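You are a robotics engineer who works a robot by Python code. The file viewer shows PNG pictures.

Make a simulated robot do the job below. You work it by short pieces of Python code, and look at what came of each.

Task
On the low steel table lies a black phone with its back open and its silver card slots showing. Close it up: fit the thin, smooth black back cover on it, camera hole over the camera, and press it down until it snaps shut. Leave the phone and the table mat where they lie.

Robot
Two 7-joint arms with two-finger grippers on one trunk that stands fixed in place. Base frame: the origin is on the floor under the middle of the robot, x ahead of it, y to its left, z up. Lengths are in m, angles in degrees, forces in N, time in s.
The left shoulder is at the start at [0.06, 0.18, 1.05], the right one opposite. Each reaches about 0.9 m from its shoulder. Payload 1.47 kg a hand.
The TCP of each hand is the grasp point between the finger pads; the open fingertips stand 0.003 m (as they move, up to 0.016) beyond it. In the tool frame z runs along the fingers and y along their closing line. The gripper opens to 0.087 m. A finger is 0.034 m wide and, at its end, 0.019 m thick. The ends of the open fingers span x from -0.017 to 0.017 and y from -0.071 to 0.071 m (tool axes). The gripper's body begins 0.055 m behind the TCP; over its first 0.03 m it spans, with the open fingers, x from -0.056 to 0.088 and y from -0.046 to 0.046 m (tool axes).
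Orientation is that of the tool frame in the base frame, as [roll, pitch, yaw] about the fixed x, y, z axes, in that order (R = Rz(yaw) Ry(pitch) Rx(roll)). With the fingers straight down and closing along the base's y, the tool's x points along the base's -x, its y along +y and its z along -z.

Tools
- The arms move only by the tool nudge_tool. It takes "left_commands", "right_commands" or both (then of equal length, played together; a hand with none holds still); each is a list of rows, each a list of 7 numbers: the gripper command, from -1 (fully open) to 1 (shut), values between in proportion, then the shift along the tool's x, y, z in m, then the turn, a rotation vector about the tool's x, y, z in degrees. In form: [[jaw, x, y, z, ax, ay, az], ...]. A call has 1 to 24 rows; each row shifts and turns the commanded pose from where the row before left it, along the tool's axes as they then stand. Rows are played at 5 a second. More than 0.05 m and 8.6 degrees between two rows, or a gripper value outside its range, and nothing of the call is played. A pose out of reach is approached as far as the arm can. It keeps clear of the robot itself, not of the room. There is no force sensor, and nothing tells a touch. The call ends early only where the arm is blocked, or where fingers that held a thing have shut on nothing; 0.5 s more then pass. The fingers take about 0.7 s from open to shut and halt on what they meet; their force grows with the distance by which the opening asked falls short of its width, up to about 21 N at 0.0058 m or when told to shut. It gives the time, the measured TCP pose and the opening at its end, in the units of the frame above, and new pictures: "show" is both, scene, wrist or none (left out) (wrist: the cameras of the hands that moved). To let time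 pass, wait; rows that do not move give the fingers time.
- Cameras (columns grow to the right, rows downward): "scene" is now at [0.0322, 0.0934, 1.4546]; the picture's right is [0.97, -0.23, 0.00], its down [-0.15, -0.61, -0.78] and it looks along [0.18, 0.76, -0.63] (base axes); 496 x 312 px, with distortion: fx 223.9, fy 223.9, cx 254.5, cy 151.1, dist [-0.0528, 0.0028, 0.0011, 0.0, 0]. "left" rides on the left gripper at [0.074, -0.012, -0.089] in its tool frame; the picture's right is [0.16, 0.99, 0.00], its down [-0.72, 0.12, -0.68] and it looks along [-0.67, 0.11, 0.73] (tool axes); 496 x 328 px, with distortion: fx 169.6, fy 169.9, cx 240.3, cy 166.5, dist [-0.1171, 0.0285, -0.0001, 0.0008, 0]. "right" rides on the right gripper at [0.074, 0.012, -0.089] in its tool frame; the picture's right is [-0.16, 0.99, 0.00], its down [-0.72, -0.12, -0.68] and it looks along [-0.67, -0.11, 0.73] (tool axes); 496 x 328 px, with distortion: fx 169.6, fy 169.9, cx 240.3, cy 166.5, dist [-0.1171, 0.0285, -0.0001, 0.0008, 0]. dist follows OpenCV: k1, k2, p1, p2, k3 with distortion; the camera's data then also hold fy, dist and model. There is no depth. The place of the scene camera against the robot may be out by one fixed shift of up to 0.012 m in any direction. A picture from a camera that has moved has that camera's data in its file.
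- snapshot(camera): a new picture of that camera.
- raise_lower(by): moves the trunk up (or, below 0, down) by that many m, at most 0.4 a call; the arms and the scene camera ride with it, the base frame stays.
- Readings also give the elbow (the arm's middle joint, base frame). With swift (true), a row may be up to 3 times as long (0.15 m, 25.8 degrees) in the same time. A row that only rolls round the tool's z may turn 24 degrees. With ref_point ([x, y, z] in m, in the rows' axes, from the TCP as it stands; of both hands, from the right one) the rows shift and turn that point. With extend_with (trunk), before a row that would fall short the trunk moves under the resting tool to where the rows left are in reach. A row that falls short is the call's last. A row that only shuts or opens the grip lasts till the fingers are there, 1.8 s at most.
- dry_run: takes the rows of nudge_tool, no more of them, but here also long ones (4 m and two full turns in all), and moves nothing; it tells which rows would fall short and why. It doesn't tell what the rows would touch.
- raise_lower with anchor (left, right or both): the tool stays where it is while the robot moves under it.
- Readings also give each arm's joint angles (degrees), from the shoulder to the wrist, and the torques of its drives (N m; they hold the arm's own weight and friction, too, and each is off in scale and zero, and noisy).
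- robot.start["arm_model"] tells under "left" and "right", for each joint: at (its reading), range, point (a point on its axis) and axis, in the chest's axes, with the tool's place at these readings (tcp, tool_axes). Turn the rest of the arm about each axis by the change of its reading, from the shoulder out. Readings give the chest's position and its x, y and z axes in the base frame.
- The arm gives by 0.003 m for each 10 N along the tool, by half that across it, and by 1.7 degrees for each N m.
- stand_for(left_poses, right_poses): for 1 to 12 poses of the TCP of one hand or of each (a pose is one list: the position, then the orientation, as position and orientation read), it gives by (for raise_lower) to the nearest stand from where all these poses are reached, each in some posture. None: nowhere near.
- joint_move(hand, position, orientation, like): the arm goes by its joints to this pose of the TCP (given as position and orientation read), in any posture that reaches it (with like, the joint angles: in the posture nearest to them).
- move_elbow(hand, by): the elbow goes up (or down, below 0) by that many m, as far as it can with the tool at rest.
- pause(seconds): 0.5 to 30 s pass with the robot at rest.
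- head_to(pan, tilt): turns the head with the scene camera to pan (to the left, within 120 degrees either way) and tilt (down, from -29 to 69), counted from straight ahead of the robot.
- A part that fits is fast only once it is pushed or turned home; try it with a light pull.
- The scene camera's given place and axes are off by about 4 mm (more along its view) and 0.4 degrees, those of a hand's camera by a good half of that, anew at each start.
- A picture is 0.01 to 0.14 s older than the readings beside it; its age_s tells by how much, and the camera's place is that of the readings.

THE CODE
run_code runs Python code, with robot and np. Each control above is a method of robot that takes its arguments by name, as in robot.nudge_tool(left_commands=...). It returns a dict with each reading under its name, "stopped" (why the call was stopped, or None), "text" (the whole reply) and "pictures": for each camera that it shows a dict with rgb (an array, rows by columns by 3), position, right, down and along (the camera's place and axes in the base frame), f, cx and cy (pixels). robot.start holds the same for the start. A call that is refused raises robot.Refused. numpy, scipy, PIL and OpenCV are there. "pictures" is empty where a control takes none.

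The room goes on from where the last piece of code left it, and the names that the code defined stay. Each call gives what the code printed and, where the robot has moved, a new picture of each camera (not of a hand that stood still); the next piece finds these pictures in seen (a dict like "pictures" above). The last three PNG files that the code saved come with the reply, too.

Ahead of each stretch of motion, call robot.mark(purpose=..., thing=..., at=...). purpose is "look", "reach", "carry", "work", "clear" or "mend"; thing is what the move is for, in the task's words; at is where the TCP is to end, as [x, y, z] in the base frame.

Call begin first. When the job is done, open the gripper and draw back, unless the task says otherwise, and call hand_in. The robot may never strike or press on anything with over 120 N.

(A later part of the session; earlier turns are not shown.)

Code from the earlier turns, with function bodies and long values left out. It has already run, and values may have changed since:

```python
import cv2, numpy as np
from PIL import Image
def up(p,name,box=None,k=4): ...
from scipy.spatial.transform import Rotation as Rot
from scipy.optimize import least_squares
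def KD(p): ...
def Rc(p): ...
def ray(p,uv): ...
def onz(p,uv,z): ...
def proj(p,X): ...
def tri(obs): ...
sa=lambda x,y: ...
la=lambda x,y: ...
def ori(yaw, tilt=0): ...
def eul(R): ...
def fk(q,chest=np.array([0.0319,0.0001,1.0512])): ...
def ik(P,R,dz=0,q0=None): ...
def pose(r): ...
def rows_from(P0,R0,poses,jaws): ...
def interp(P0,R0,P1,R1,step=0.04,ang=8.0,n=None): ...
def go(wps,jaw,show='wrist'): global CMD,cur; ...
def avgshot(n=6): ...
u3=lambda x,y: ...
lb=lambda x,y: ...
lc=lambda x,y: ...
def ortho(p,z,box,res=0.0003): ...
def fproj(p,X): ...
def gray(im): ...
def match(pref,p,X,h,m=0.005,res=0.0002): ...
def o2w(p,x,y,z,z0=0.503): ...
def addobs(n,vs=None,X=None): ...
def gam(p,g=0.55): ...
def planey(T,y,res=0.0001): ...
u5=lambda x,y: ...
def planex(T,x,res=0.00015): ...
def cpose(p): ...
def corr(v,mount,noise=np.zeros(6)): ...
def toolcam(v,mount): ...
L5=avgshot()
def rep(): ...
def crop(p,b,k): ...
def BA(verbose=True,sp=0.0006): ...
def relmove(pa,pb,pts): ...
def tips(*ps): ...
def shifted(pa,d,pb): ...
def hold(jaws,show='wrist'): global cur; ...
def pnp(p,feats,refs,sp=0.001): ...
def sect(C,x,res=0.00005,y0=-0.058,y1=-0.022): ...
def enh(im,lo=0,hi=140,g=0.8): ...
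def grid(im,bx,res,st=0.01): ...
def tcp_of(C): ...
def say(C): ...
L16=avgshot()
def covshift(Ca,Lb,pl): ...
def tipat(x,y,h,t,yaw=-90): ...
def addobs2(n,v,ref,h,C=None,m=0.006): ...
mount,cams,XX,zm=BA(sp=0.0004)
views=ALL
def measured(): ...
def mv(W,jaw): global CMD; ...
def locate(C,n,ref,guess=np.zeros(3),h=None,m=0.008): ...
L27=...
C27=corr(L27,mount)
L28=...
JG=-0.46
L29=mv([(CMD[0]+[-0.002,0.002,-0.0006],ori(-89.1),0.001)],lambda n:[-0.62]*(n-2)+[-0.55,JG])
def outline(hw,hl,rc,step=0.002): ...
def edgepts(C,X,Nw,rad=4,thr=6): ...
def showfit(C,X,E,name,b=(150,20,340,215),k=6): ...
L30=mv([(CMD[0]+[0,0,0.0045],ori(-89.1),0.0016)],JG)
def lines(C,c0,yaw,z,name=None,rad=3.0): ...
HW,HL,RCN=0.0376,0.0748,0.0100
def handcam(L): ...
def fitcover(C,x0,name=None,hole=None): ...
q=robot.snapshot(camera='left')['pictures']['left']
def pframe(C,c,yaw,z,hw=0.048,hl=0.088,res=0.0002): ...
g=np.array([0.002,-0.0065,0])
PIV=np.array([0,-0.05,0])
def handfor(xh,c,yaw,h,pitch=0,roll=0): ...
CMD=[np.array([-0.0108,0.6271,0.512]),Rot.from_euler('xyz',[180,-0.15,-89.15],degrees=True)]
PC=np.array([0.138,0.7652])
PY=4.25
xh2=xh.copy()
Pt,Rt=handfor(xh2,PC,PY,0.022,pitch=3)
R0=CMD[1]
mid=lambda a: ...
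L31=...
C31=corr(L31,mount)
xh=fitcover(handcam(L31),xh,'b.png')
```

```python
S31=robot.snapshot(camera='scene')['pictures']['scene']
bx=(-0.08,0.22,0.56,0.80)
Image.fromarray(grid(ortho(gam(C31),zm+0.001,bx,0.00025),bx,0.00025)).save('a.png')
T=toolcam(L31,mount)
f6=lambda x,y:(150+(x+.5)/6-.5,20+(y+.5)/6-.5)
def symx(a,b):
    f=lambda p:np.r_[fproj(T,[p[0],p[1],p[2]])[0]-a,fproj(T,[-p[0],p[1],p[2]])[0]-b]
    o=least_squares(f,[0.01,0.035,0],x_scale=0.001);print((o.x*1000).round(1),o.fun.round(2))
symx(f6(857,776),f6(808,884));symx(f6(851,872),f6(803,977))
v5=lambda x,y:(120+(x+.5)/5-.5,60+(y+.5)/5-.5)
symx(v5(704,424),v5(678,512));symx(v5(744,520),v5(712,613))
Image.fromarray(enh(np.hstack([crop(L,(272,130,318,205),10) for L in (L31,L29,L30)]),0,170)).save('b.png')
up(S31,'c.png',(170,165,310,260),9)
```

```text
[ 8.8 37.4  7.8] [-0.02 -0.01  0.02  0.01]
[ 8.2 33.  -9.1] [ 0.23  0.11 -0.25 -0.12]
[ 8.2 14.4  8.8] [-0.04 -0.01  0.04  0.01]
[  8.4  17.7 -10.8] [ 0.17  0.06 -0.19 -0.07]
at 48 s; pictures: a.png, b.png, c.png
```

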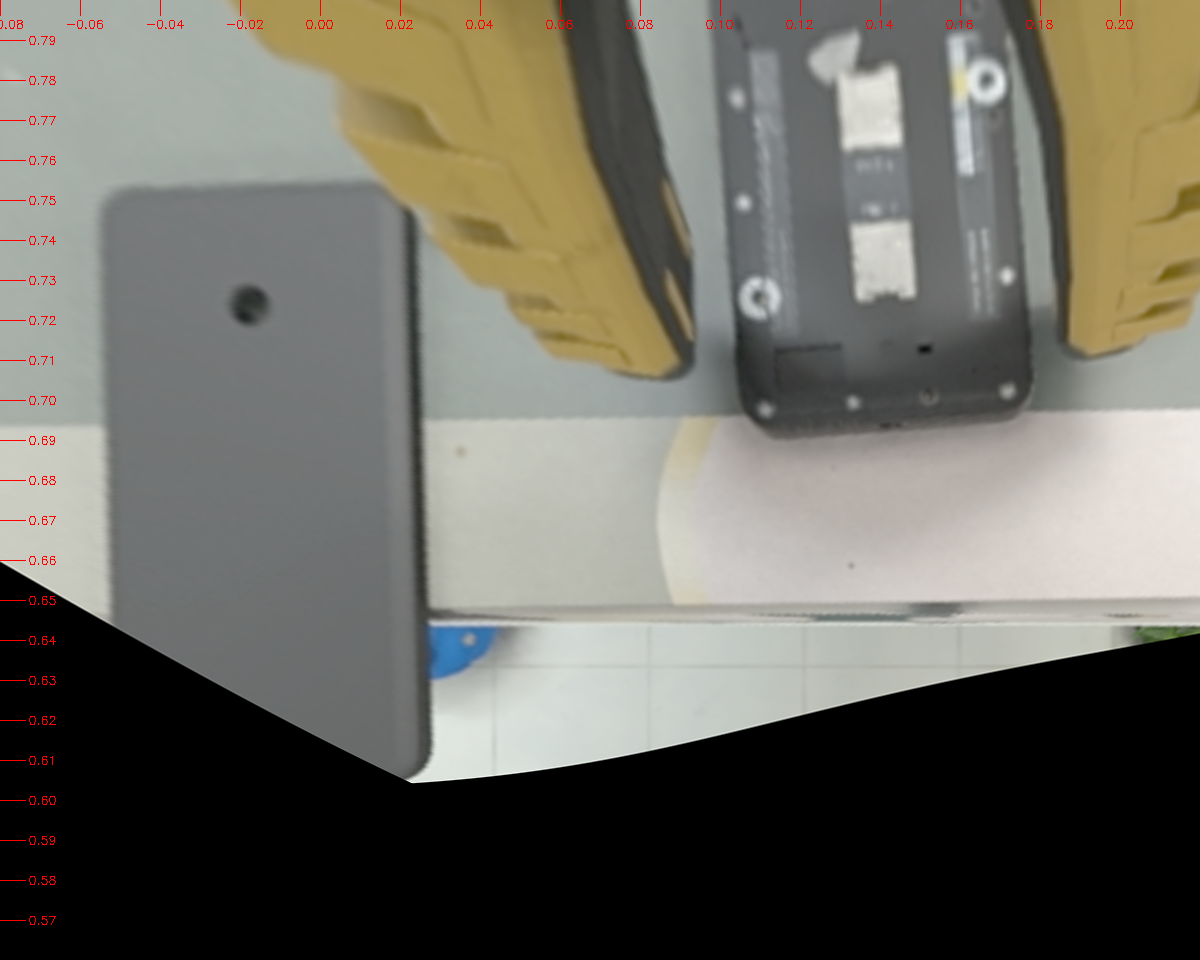

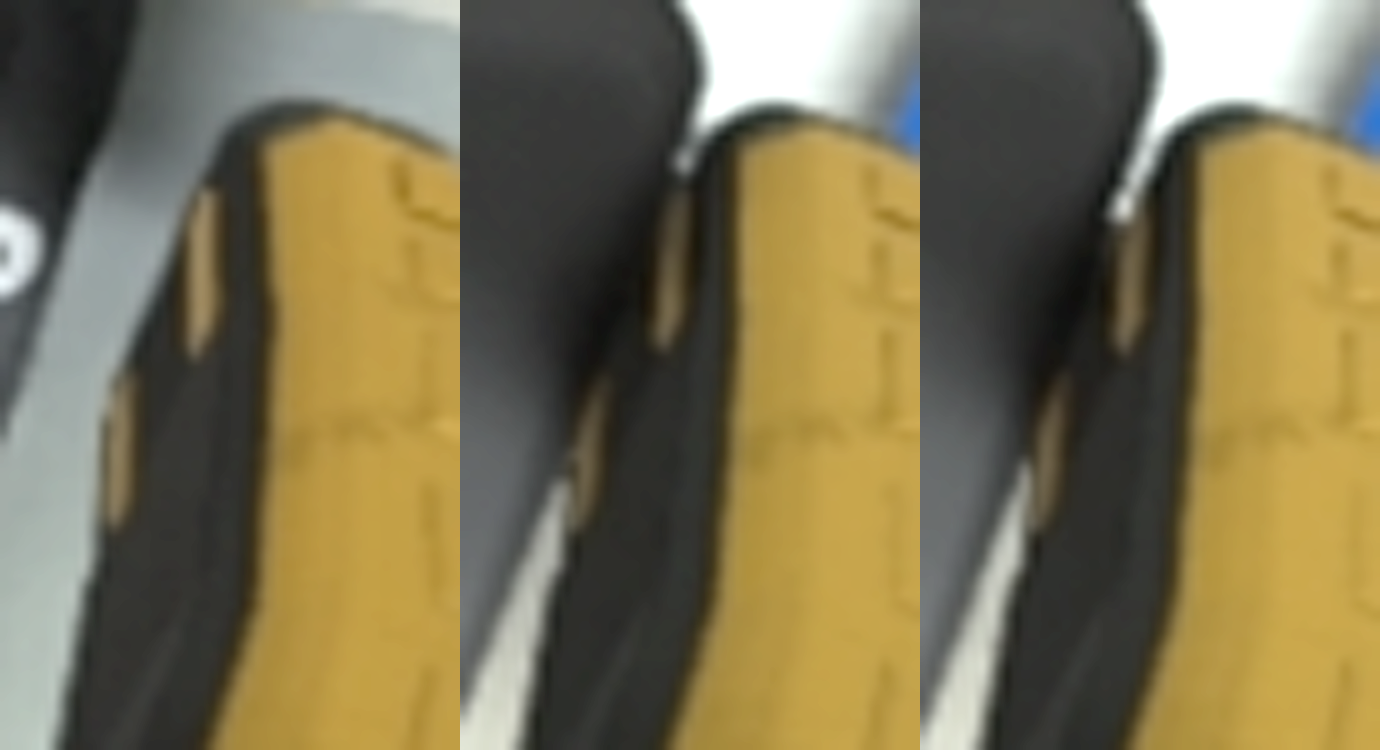

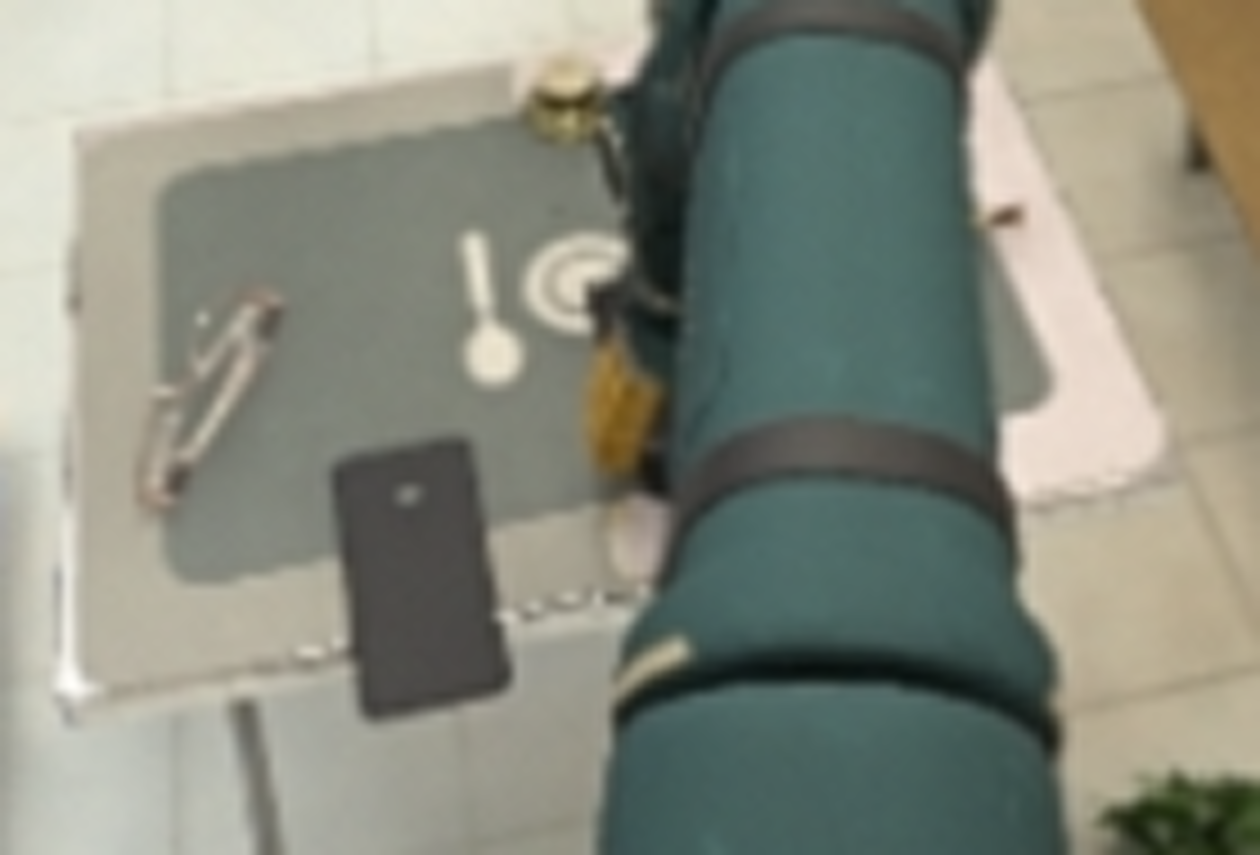

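```python
def best(L):
    C=corr(L,mount);i=[k for k,(p,_) in enumerate(views) if p is L][0];p,r=views[i]
    P=cpose(p)[0];pf=fk(r['left_joint angles'],np.array(r['chest position']))[0]-[0,0,0.0012]
    C['position']=C['position']+(P+np.array(r['left_position'])+2*pf)/4-P;return C
C31=best(L31)
def rigid(A,B):
    a=A.mean(0);b=B.mean(0);H=(A-a).T@(B-b);th=np.arctan2(H[0,1]-H[1,0],H[0,0]+H[1,1]);R=np.array([[np.cos(th),-np.sin(th)],[np.sin(th),np.cos(th)]])
    return R,b-R@a,np.degrees(th),np.abs((A-a)@R.T+b-B).max()
ns=['sim1','sim2','ringL','ringR','s1','s2','s3','s4']
B=np.array([locate(C31,n,2,np.array([0.002,-0.006,0]),m=0.004)[:2] for n in ns]);A=np.array([XX[n][:2] for n in ns])
Rp,tp,dth,e=rigid(A,B);PC0=np.array([0.1368,0.7708]);PC=Rp@PC0+tp;PY=3.43+dth;print(PC,PY,e)
Image.fromarray(np.hstack([pframe(C31,PC,PY,zm+z) for z in (0.001,0.0055,0.0085)])).save('c.png')
robot.mark(purpose="mend",thing="back cover (overhanging end)",at=[-0.0105,0.6265,0.503])
L32=mv([([0.03,0.645,0.533],ori(-88),0.03),([-0.0105,0.626,0.525],ori(-88.3),0.017)],lambda n:[JG]+[-0.68]*(n-1))
C32=best(L32)
xc=fitcover(C32,[-0.0105,0.626,zm+0.0015,0,0,1.7],'a.png')
xh=fitcover(handcam(L32),[0,0,-0.024,0,0,0])
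```

```text
sim1 [0.1389 0.7653 0.5087] moved mm [ 0.4 -5.3  0. ] 0.99
sim2 [0.1419 0.7305 0.508 ] moved mm [ 0.5 -5.   0. ] 0.99
ringL [0.1126 0.7223 0.5073] moved mm [ 0.6 -5.3  0. ] 0.95
ringR [0.166  0.7728 0.5077] moved mm [ 0.4 -4.7  0. ] 0.97
s1 [0.1069 0.7695 0.5072] moved mm [-0.4 -5.2  0. ] 0.95
s2 [0.1087 0.7443 0.5073] moved mm [ 0.5 -5.8  0. ] 0.97
s3 [0.1143 0.6949 0.5081] moved mm [ 1.8 -6.4  0. ] 0.95
s4 [0.1712 0.699  0.5083] moved mm [ 2.1 -5.7  0. ] 0.96
[0.1371 0.7654] 4.375333491617521 0.0009307700837059008
8 rows None 49.8 [-0.0115, 0.6256, 0.5233] [-179.9, 0.1, -88.3] 0.0739 [97.1, 57.9, -1.0, 93.6, 22.2, 9.3, -27.2] [-0.1, -20.68, -0.65, -2.97, -0.04, 0.24, 0.13] [0.0301, 0.0002, 1.0025]
cam [-0.0118  0.6249  0.5223] [-179.84   -0.01  -88.35] fk [-0.0105  0.6257  0.5229] cmd [-0.0105  0.626   0.525 ]
meas [-0.0111  0.6255  0.5228] tip [-0.0106  0.6112  0.008 ]
pivot mm [ -9.9 627.8 501.3] rpy [0.31 0.   1.66] n 226 rms 0.13 sd [0.07 0.08 0.1 ] [0.16 0.27 0.06]
pivot mm [  1.2   2.3 -21.6] rpy [0.32 0.16 0.01] n 226 rms 0.13 sd [0.07 0.08 0.1 ] [0.16 0.27 0.06]
at 50 s; pictures: scene, left, c.png, a.png
```

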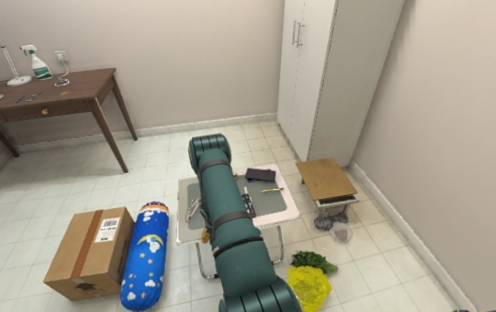

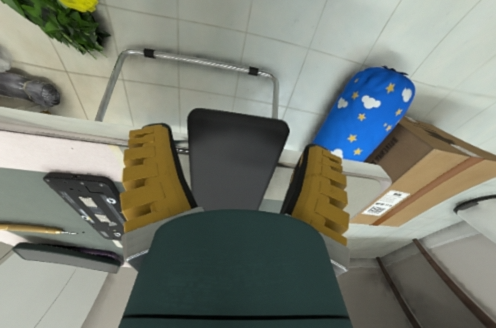

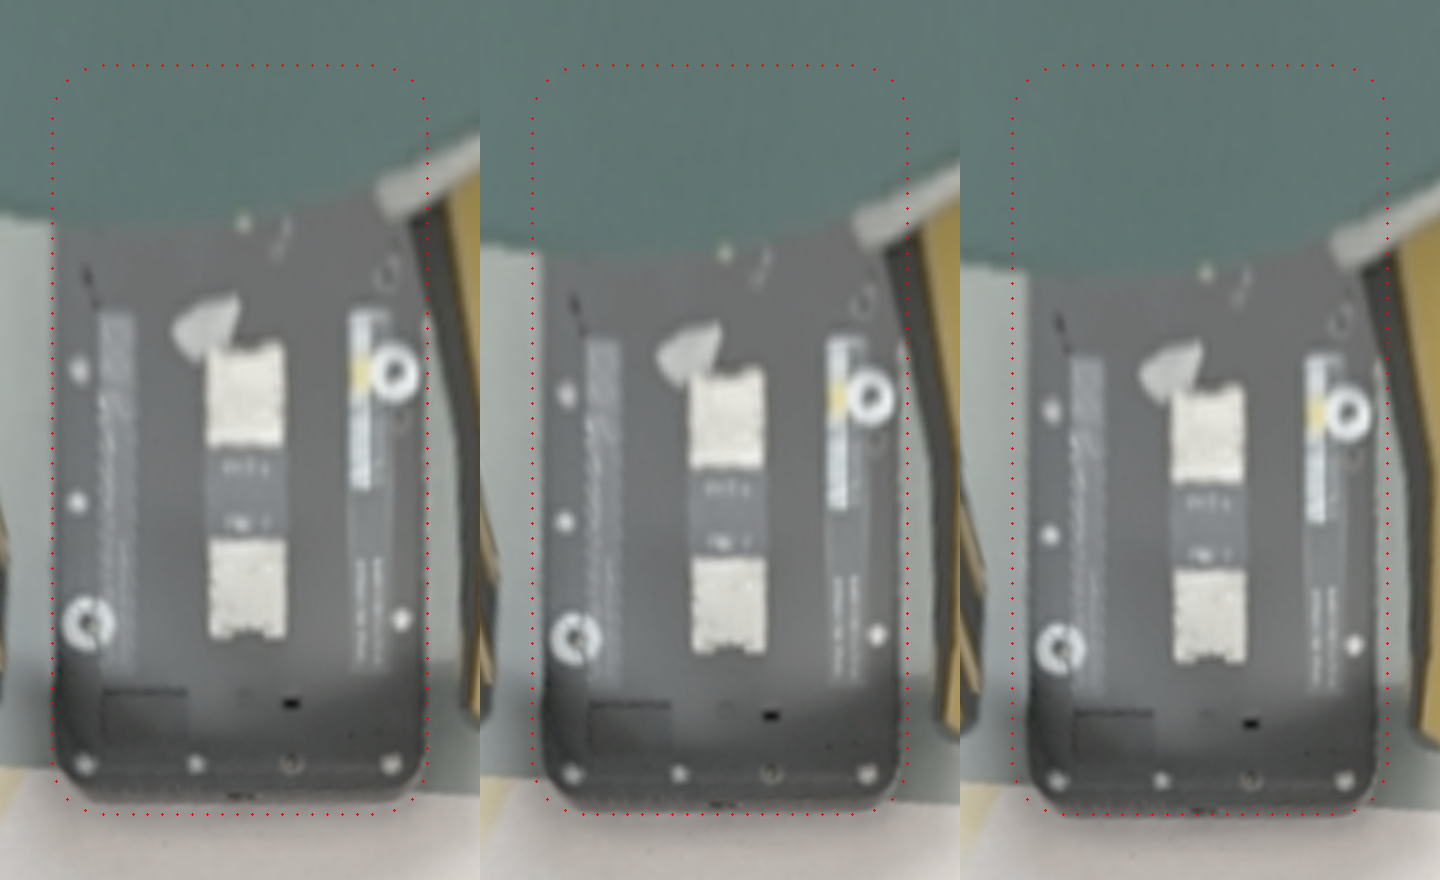

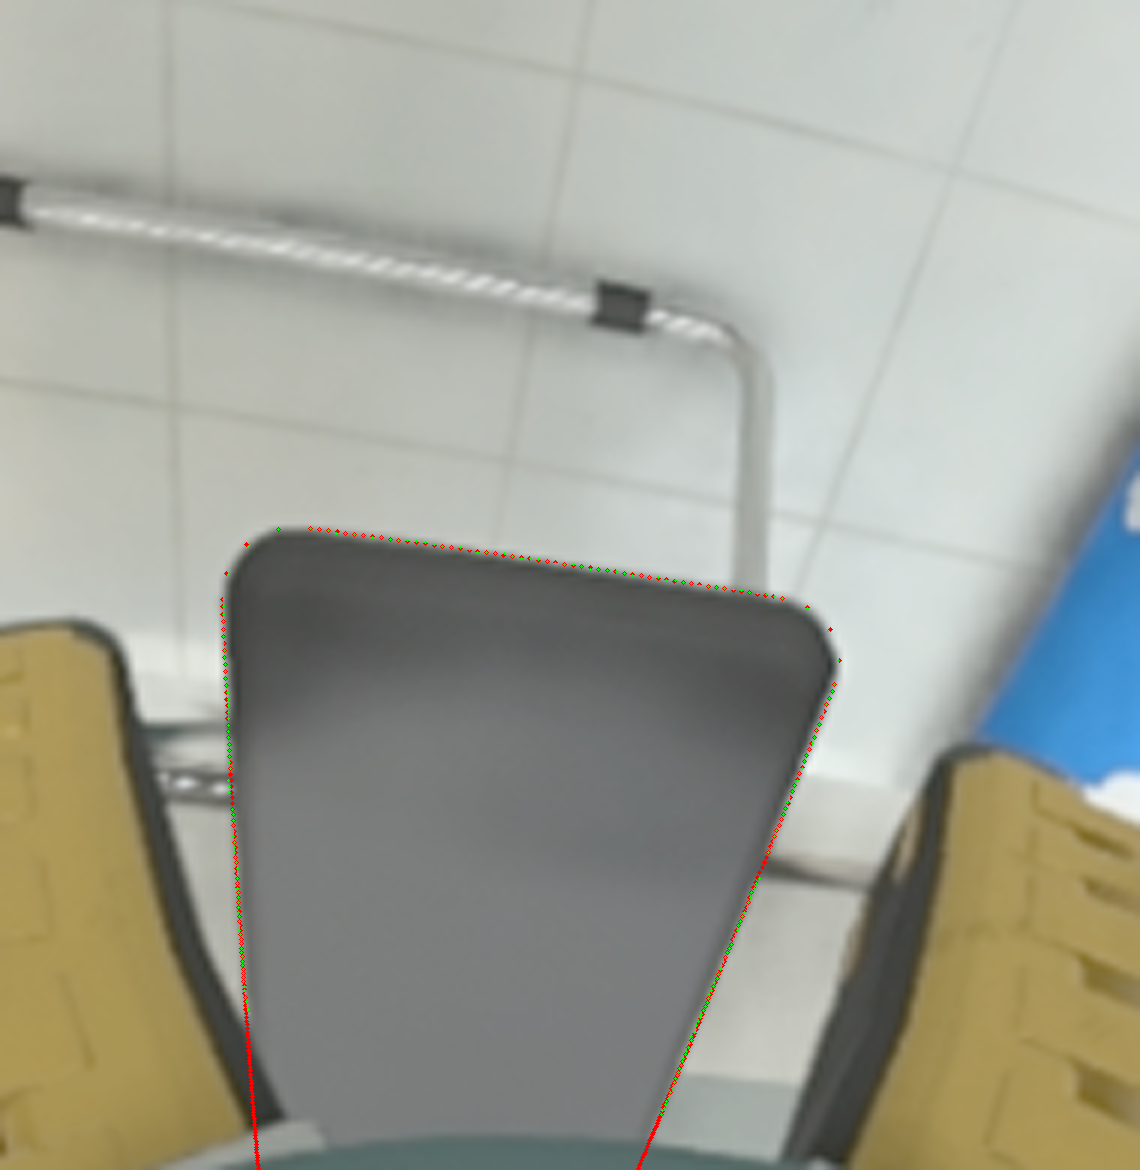

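```python
L33=mv([(CMD[0]+[0.001,0,-0.0196],CMD[1],0.0055)],-0.68)
xh=fitcover(handcam(L33),[0,0.002,-0.002,0,0,0],'a.png')
```

```text
4 rows None 51.1 [-0.0107, 0.6251, 0.5046] [180.0, 0.1, -88.3] 0.0739 [97.0, 60.6, -1.0, 91.2, 22.2, 9.0, -27.0] [0.17, -21.28, -0.09, -2.59, -0.08, 0.1, 0.12] [0.0301, 0.0002, 1.0025]
cam [-0.0098  0.6255  0.5054] [-179.9     0.09  -88.31] fk [-0.0105  0.6254  0.5052] cmd [-0.0095  0.626   0.5054]
meas [-0.0104  0.6253  0.5051] tip [-0.01    0.6111 -0.0097]
pivot mm [-0.1  2.2 -3.5] rpy [ 0.75 -0.26 -0.14] n 155 rms 0.16 sd [0.08 0.08 0.1 ] [0.28 0.3  0.14]
at 51 s; pictures: scene, left, a.png
```

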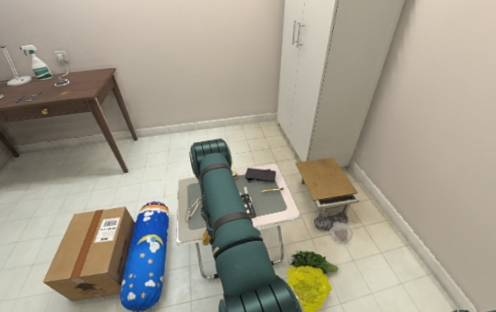

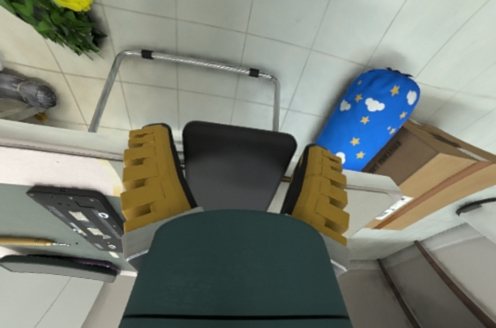

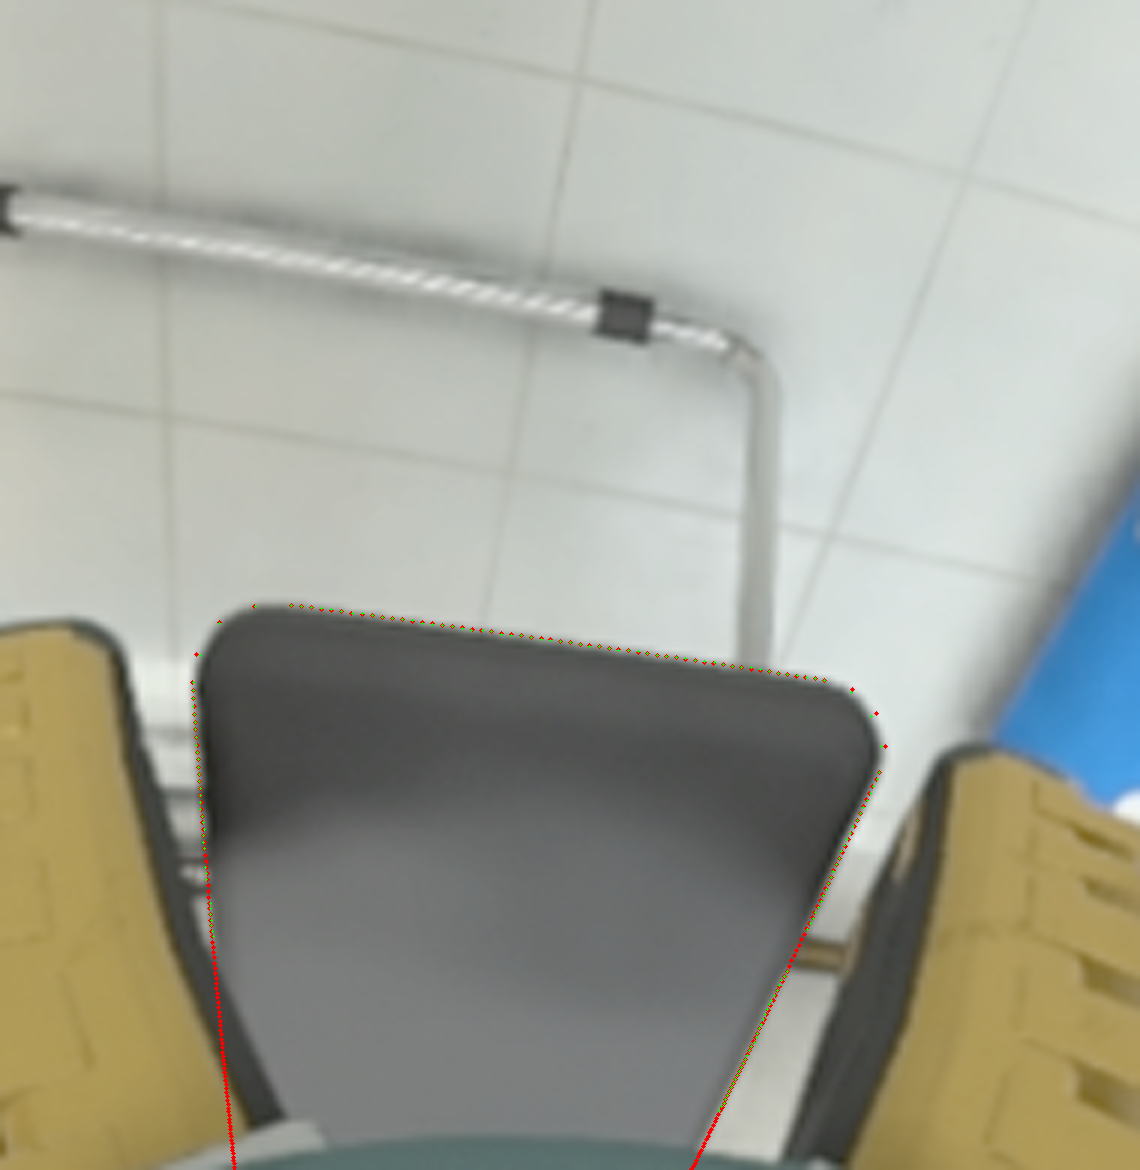

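```python
JG=-0.45
L34=mv([(CMD[0]+[0,0,-0.0022],CMD[1],0.003),(CMD[0]+[0,0,-0.0022],CMD[1],0.003)],lambda n:[-0.6,JG])
xh=fitcover(handcam(L34),[0,0.002,-0.002,1,0,0],'a.png')
```

```text
2 rows None 52.5 [-0.0103, 0.6245, 0.504] [-179.8, 0.2, -88.2] 0.0685 [97.2, 60.9, -0.7, 91.0, 22.2, 8.9, -27.0] [0.14, -20.57, -0.64, -3.39, 0.06, -0.07, 0.35] [0.0301, -0.0, 1.0025]
cam [-0.01    0.6249  0.504 ] [-179.83    0.04  -88.14] fk [-0.0098  0.6248  0.5032] cmd [-0.0095  0.626   0.5032]
meas [-0.01    0.6247  0.5036] tip [-0.0095  0.6105 -0.0112]
pivot mm [-0.2  3.1 -3.8] rpy [0.45 1.23 1.52] n 93 rms 0.12 sd [0.17 0.26 0.89] [2.07 1.66 0.97]
at 53 s; pictures: scene, left, a.png
```

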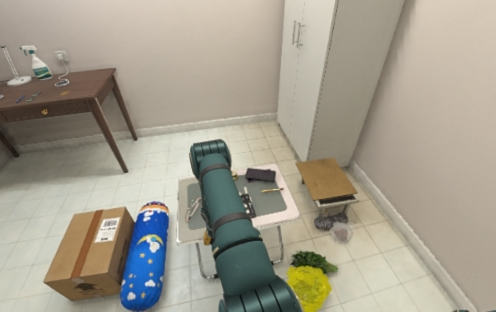

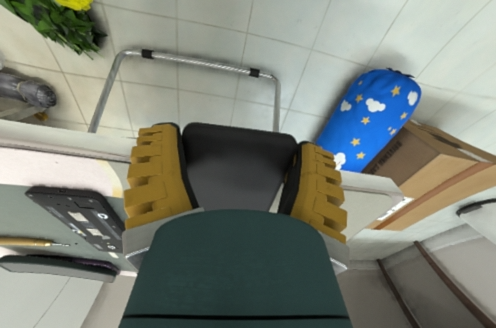

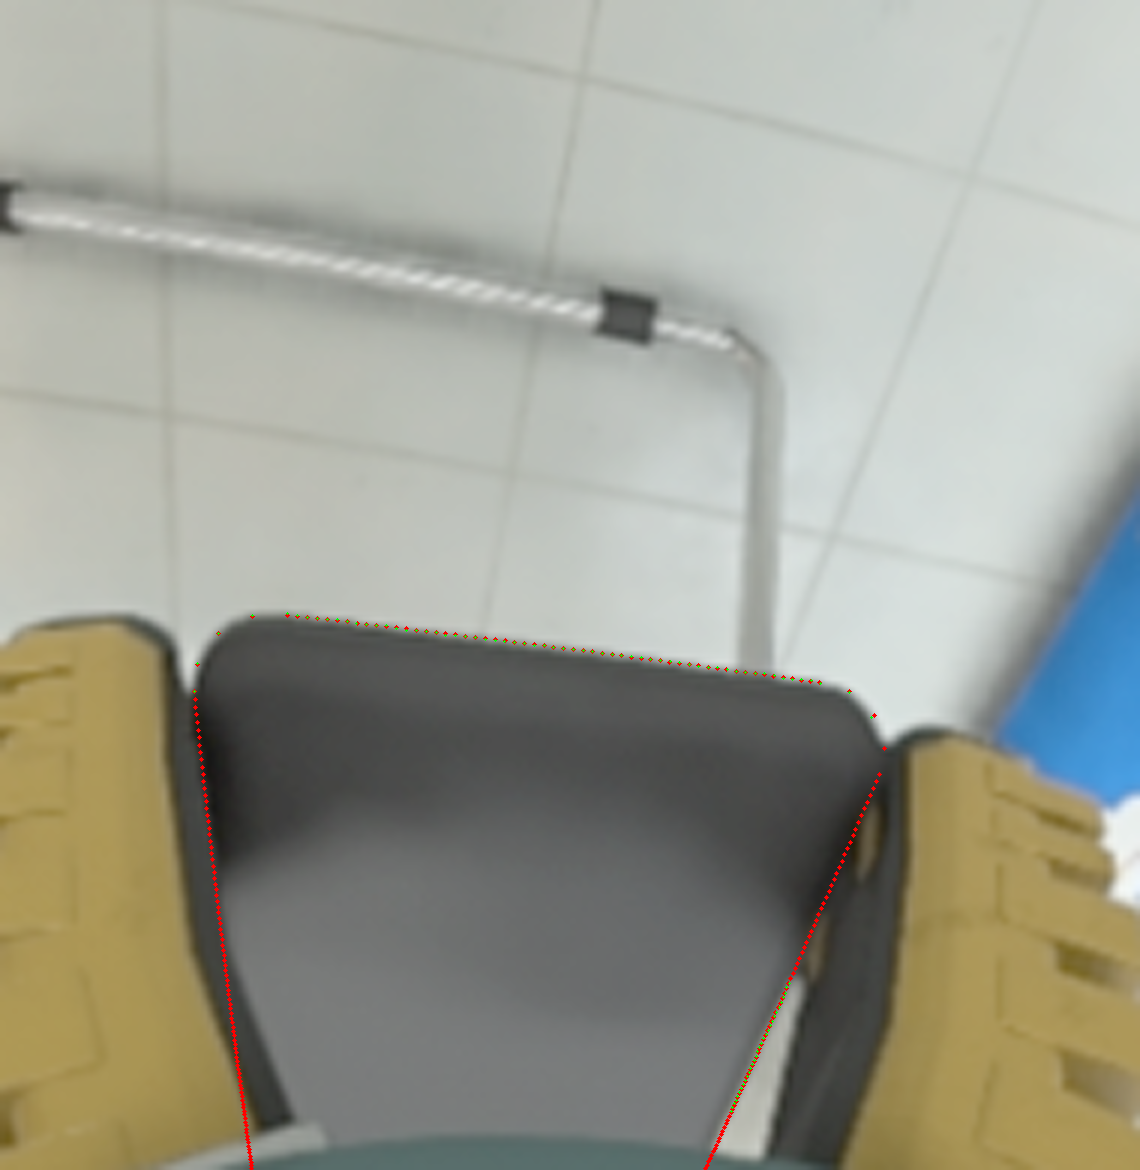

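```python
def outline2(hw,hl,rc):
    P=[];N=[]
    for sx in(-1,1):
        for y in np.linspace(-hl+rc,hl-rc,128):P.append((sx*hw,y));N.append((sx,0))
        for x in np.linspace(-hw+rc,hw-rc,52):P.append((x,sx*hl));N.append((0,sx))
        for sy in(-1,1):
            for a in np.radians(np.arange(5,90,5)):P.append((sx*(hw-rc+rc*np.cos(a)),sy*(hl-rc+rc*np.sin(a))));N.append((sx*np.cos(a),sy*np.sin(a)))
    return np.array(P),np.array(N)
SH=np.array([0.0370,0.0110,0.003])
def covermodel(C,x,sh,O=None):
    P,N=O or outline2(sh[0],HL,sh[1]);R=Rot.from_euler('xyz',x[3:],degrees=True)
    cl=R.inv().apply(C['position']-x[:3])+PIV
    face=((cl[:2]-P)*N).sum(1)>0
    return R.apply(np.c_[P,np.where(face,0,sh[2])]-PIV)+x[:3],R.apply(np.c_[N,np.zeros(len(N))]),N
# shape from views where the cover lay flat (pivot is now on its underside)
flat=[(cams[3],[-0.0148,0.7704,zm,0,0,0]),(cams[4],[-0.0148,0.7704,zm,0,0,0]),(cams[5],[-0.0148,0.7704,zm,0,0,0]),(best(L27),[-0.0113,0.625,zm,0,0,1]),(best(L28),[-0.0113,0.6243,zm,0,0,1]),(C32,[-0.0099,0.6278,zm,0,0,1.66]),(best(L33),[-0.0104,0.6275,zm,0,0,1.66])]
xs=np.array([f[1] for f in flat])
for it in range(2):
    Es=[]
    for (C,_),x in zip(flat,xs):
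        X,Nw,N=covermodel(C,x,SH);E=edgepts(C,X,Nw,3,16);Es.append(E[N[E[:,0].astype(int),1]<0.1])
    def f(v):
        out=[];O=outline2(v[0],HL,v[1])
        for i,((C,_),E) in enumerate(zip(flat,Es)):
            a=v[3+4*i:7+4*i];x=np.array([a[0],a[1],a[2],0,0,a[3]])
            out+=[((fproj(C,covermodel(C,x,v[:3],O)[0][E[:,0].astype(int)])-E[:,1:3])*E[:,3:5]).sum(1),[(a[2]-zm)/0.0005]]
        return np.concatenate(out)
    o=least_squares(f,np.r_[SH,xs[:,[0,1,2,5]].ravel()],x_scale=[.001]*3+[.001,.001,.001,1]*len(flat),loss='soft_l1',f_scale=0.3);SH=o.x[:3];xs[:,[0,1,2,5]]=o.x[3:].reshape(-1,4)
print(SH,np.std(o.fun));print(xs)
OC=outline2(SH[0],HL,SH[1])
def fitcover(C,x0,name=None,thr=16,rads=(5,3,2.5,2),prior=None):
    x=np.array(x0,float)
    for rad in rads:
        X,Nw,N=covermodel(C,x,SH,OC);E=edgepts(C,X,Nw,rad,thr);idx=E[:,0].astype(int)
        f=lambda x:np.r_[((fproj(C,covermodel(C,x,SH,OC)[0][idx])-E[:,1:3])*E[:,3:5]).sum(1),(x-x0)/(prior if prior is not None else [.05,.05,.05,50,50,50])*0.3]
        o=least_squares(f,x,x_scale=[.001]*3+[1]*3,loss='soft_l1',f_scale=0.2);x=o.x
    sd=np.sqrt(np.diag(np.linalg.pinv(o.jac.T@o.jac)))*0.3
    print('pivot mm',(x[:3]*1000).round(1),'rpy',x[3:].round(2),'n',len(E),'rms',np.std(o.fun).round(2),'sd',(sd[:3]*1000).round(2),sd[3:].round(2))
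    if name: showfit(C,covermodel(C,x,SH,OC)[0],E,name)
    return x
for L in (L28,L29,L30,L33,L34): xh=fitcover(handcam(L),[0,0.001,-0.007,1,0,0])
robot.mark(purpose="carry",thing="back cover",at=[0.141,0.714,0.513])
L35=mv([(CMD[0]+[0,-0.002,0.0005],CMD[1],0.003),(CMD[0]+[0,-0.002,0.005],CMD[1],0.0016)],JG)
xh=fitcover(handcam(L35),xh,'a.png')
Image.fromarray(np.vstack([crop(gam(p),(130,100,350,215),6) for p in (L34,L35)])).save('b.png')
```

```text
[0.0371 0.0094 0.0034] 0.14664188378502543
[[-0.0147  0.7702  0.4992  0.      0.      0.0121]
 [-0.0147  0.7703  0.4991  0.      0.     -0.1233]
 [-0.0149  0.7703  0.4991  0.      0.     -0.1148]
 [-0.0116  0.6251  0.4993  0.      0.      1.0291]
 [-0.0114  0.6249  0.4989  0.      0.      1.0516]
 [-0.0098  0.6284  0.4993  0.      0.      1.684 ]
 [-0.0103  0.6283  0.4994  0.      0.      1.7938]]
pivot mm [-2.   1.1 -8.6] rpy [0.54 0.11 0.21] n 191 rms 0.11 sd [0.04 0.06 0.08] [0.18 0.18 0.09]
pivot mm [  0.2   0.5 -10.3] rpy [2.49 1.7  1.88] n 136 rms 0.19 sd [0.05 0.08 0.34] [0.87 0.79 0.43]
pivot mm [  0.2   0.8 -10.6] rpy [5.29 1.42 1.81] n 144 rms 0.13 sd [0.06 0.07 0.21] [0.61 0.6  0.32]
pivot mm [ 0.1  3.1 -5.7] rpy [ 0.42 -0.15 -0.07] n 176 rms 0.1 sd [0.04 0.06 0.08] [0.22 0.2  0.11]
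pivot mm [-0.2  3.4 -7. ] rpy [-4.25  4.24  3.27] n 116 rms 0.08 sd [0.08 0.15 0.69] [1.8  1.13 0.69]
4 rows None 53.8 [-0.0104, 0.6244, 0.5073] [-179.9, 0.0, -87.8] 0.0679 [97.2, 60.1, -0.8, 91.9, 22.3, 8.8, -26.9] [0.44, -21.39, 0.02, -2.42, -0.18, 0.23, 0.08] [0.0301, 0.0003, 1.0025]
cam [-0.0106  0.6236  0.5076] [-179.78   -0.    -87.86] fk [-0.0106  0.6241  0.5081] cmd [-0.0095  0.624   0.5082]
meas [-0.0105  0.624   0.5078] tip [-0.0099  0.6097 -0.007 ]
pivot mm [-0.2  3.4 -7.2] rpy [-4.16  4.08  3.3 ] n 119 rms 0.17 sd [0.08 0.15 0.69] [1.8  1.15 0.7 ]
at 54 s; pictures: scene, left, a.png, b.png
```

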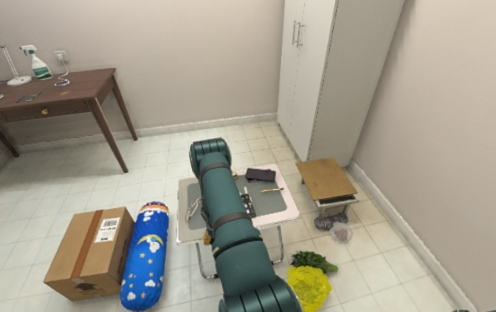

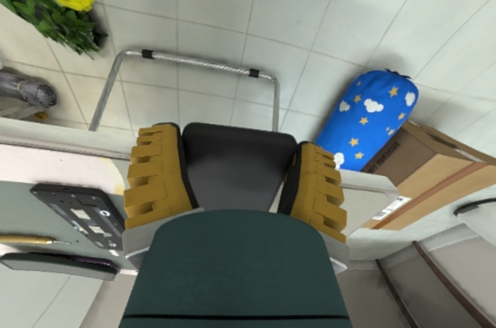

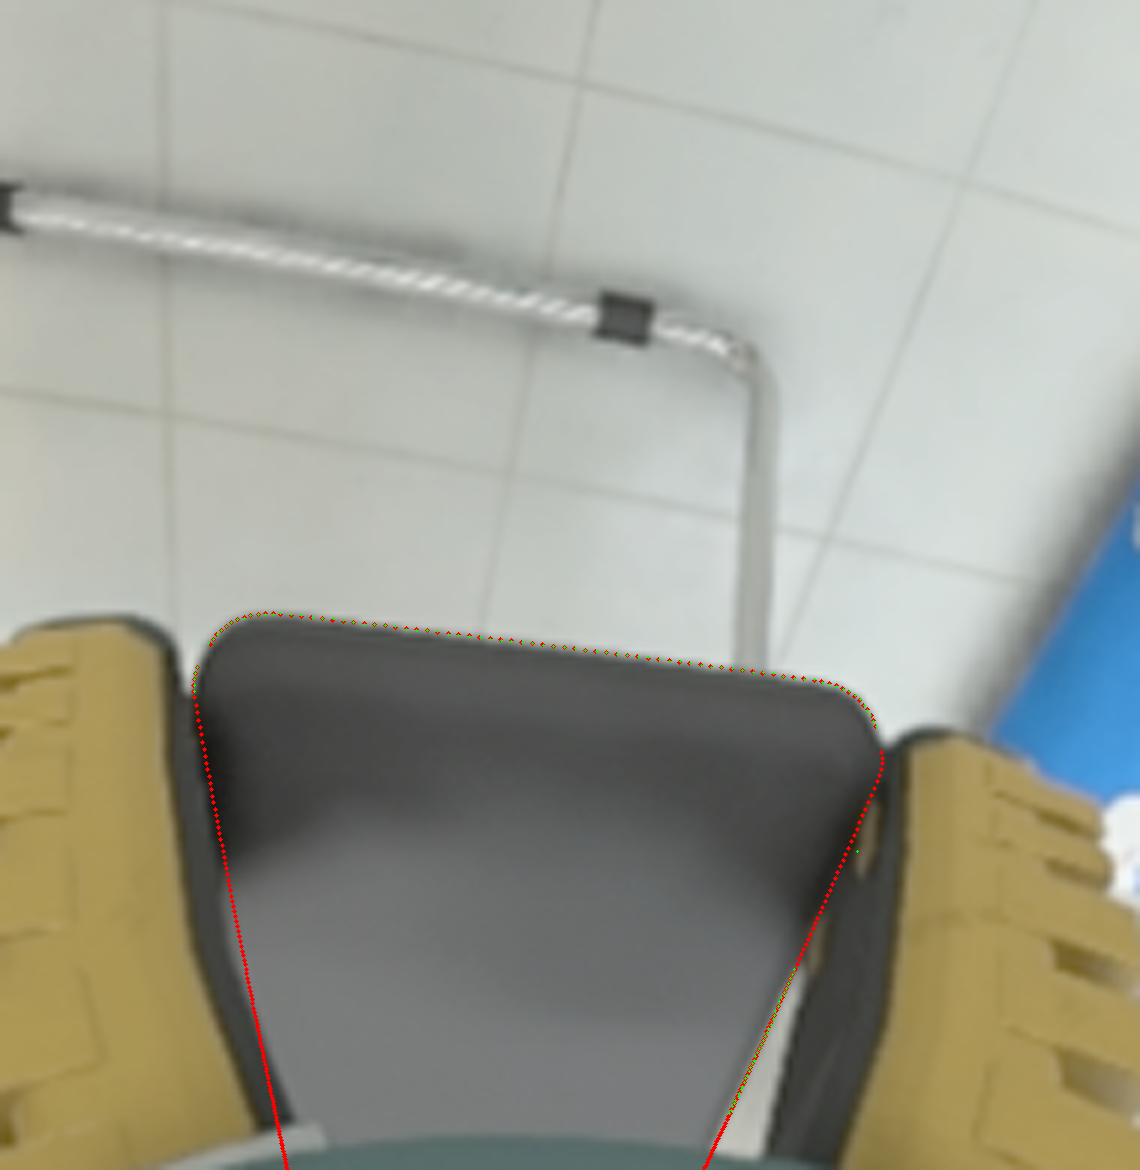

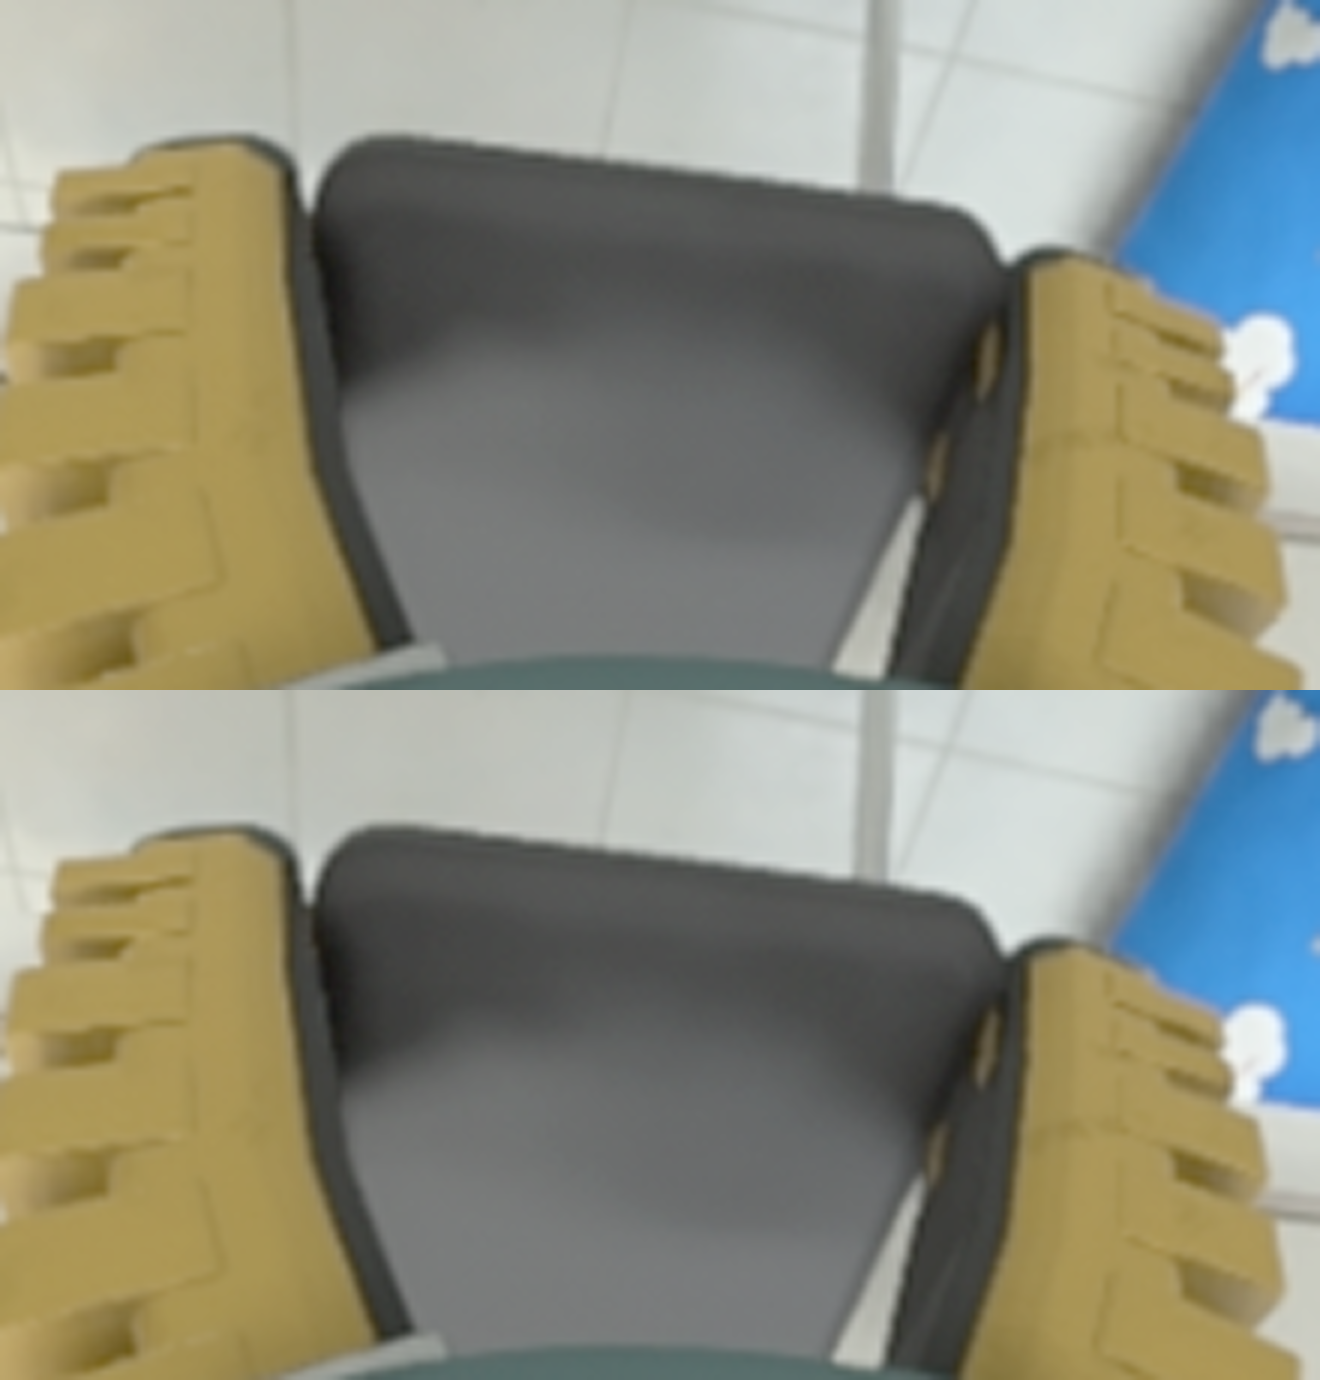

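```python
PR=np.array([.05,.05,.05,50,0.15,50])
def inhand(L,name=None,x0=None):
    x=np.array(x0 if x0 is not None else [0,0.003,-0.005,2,0,0.9]);x[4]=0
    return fitcover(handcam(L),x,name,prior=PR,rads=(3,2,1.5))
inhand(L34);xh=inhand(L35)
L36=mv([([-0.0095,0.624,0.519],CMD[1],0.005),([-0.005,0.640,0.527],CMD[1],0.009),([0.02,0.675,0.529],ori(-87.8,-0.5),0.015)],JG)
xh=inhand(L36,'a.png')
```

```text
pivot mm [-0.1  3.3 -4.6] rpy [0.81 0.02 0.79] n 111 rms 0.13 sd [0.07 0.11 0.18] [0.3  0.16 0.13]
pivot mm [-0.1  3.4 -4.9] rpy [0.82 0.02 0.91] n 113 rms 0.12 sd [0.07 0.11 0.18] [0.31 0.15 0.13]
9 rows None 55.9 [0.0174, 0.6732, 0.5285] [180.0, -0.5, -88.0] 0.0679 [89.5, 59.5, -7.3, 83.9, 22.6, 18.6, -20.4] [-0.11, -22.93, -0.82, -3.58, -0.12, 0.06, 0.15] [0.0301, 0.0001, 1.0025]
cam [0.0177 0.6746 0.529 ] [-179.92   -0.65  -87.98] fk [0.0185 0.674  0.5293] cmd [0.02  0.675 0.529]
meas [0.018  0.6739 0.529 ] tip [0.0185 0.6595 0.0144]
pivot mm [  3.6 -23.   12.9] rpy [ 48.87   0.   -32.83] n 24 rms 0.22 sd [0.29 0.24 0.27] [0.88 0.15 0.75]
at 56 s; pictures: scene, left, a.png
```

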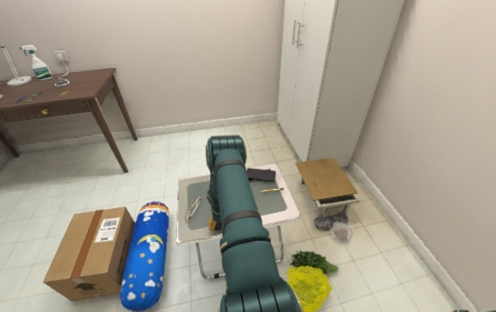

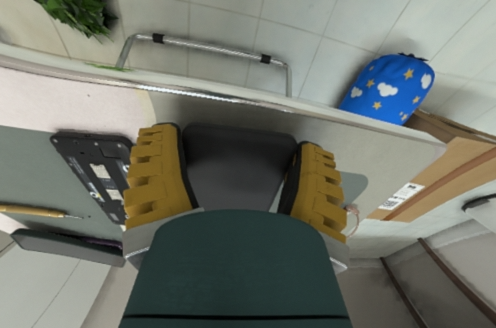

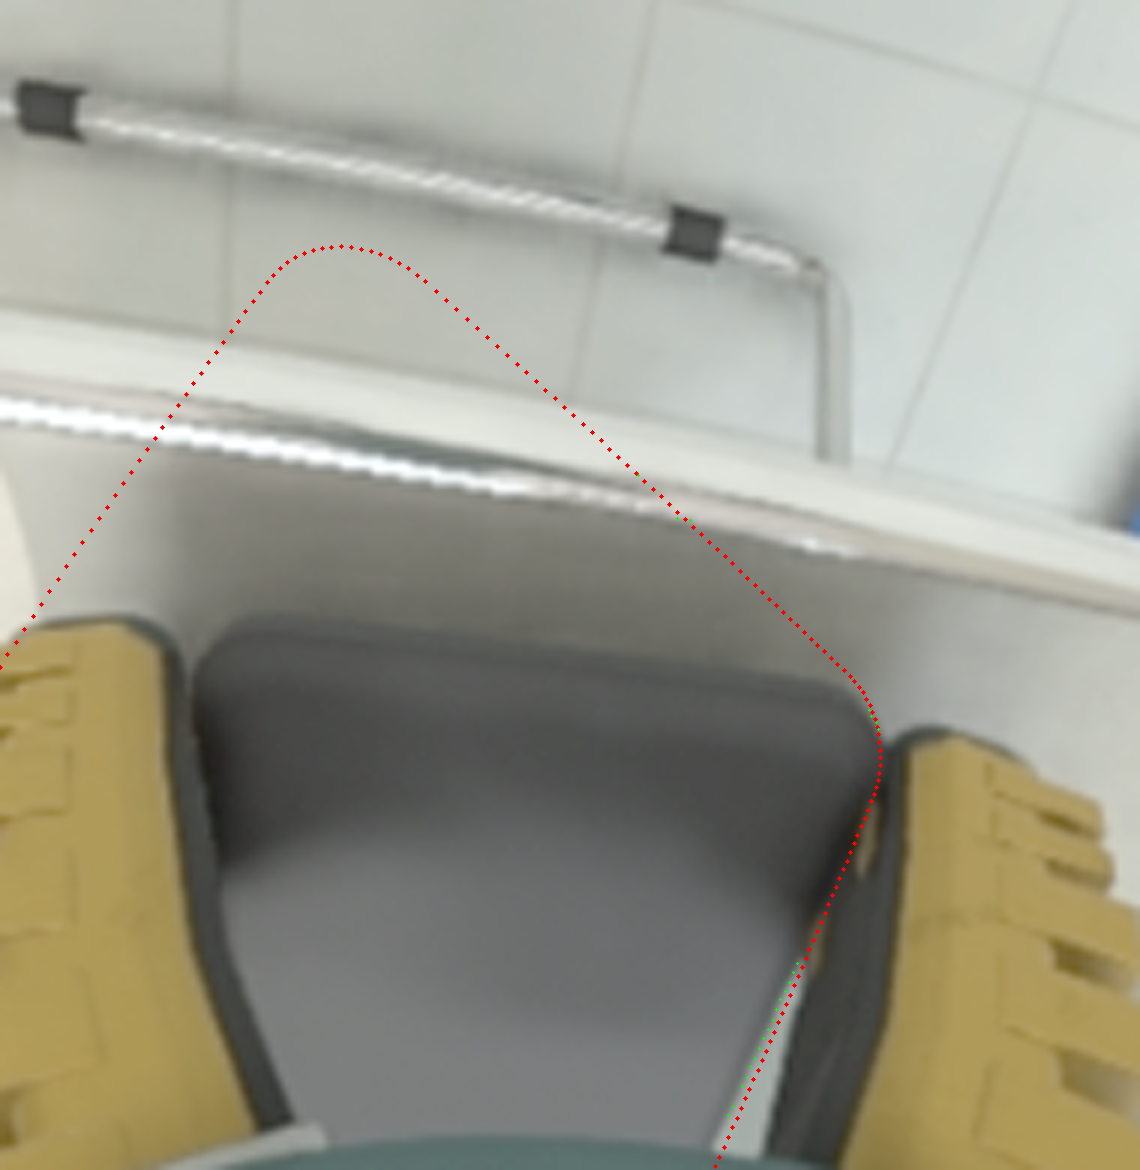

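```python
def inhand(L,name=None,x0=None,thr=4):
    x=np.array(x0 if x0 is not None else [0,0.0034,-0.005,1.5,0,0.9]);x[4]=0
    return fitcover(handcam(L),x,name,thr=thr,prior=PR,rads=(3,2,1.5))
xh=inhand(L36,'b.png')
def handfor(xh,c,yaw,h,pitch=0,roll=0):
    Rcv=Rot.from_euler('xyz',[pitch,roll,yaw],degrees=True)
    pw=np.r_[c,zm+h]+Rot.from_euler('z',yaw,degrees=True).apply(PIV)
    Rl=Rcv*Rot.from_euler('xyz',xh[3:],degrees=True).inv()
    return pw-Rl.apply(xh[:3]),Rl*ori(-90)
assert abs(xh[2]+0.005)<0.002 and abs(xh[3])<6
Pt,Rt=handfor(xh,PC,PY,0.021);print(Pt,eul(Rt))
R0=CMD[1];mid=lambda a:R0*Rot.from_rotvec((R0.inv()*Rt).as_rotvec()*a)
L37=mv([([0.032,0.680,0.530],mid(0.1),0.015),([0.127,0.709,0.529],mid(0.9),0.021),(Pt,Rt,0.008)],JG)
xh=inhand(L37,'a.png',xh)
```

```text
pivot mm [-0.1  3.3 -5.8] rpy [-1.16  1.7   1.94] n 158 rms 0.36 sd [0.06 0.1  0.13] [0.43 0.31 0.2 ]
[0.141  0.7122 0.5259] [np.float64(-178.33976523134567), np.float64(1.2138093405316963), np.float64(-87.56489650194146)]
8 rows None 58.0 [0.1386, 0.711, 0.5257] [-178.2, 1.3, -87.3] 0.0679 [75.4, 63.3, -12.9, 74.3, 24.2, 23.0, -7.5] [-2.13, -23.53, -0.74, -5.0, -0.03, 0.21, 0.16] [0.0301, 0.0002, 1.0025]
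cam [0.1393 0.713  0.5244] [-178.23    1.28  -87.47] fk [0.1395 0.7128 0.5258] cmd [0.141  0.7122 0.5259]
meas [0.1392 0.7124 0.5255] tip [0.1404 0.6985 0.0104]
pivot mm [-0.5  3.3 -5.5] rpy [-1.82  0.04  2.1 ] n 91 rms 0.36 sd [0.06 0.19 0.14] [0.62 0.16 0.29]
at 58 s; pictures: scene, left, b.png, a.png
```

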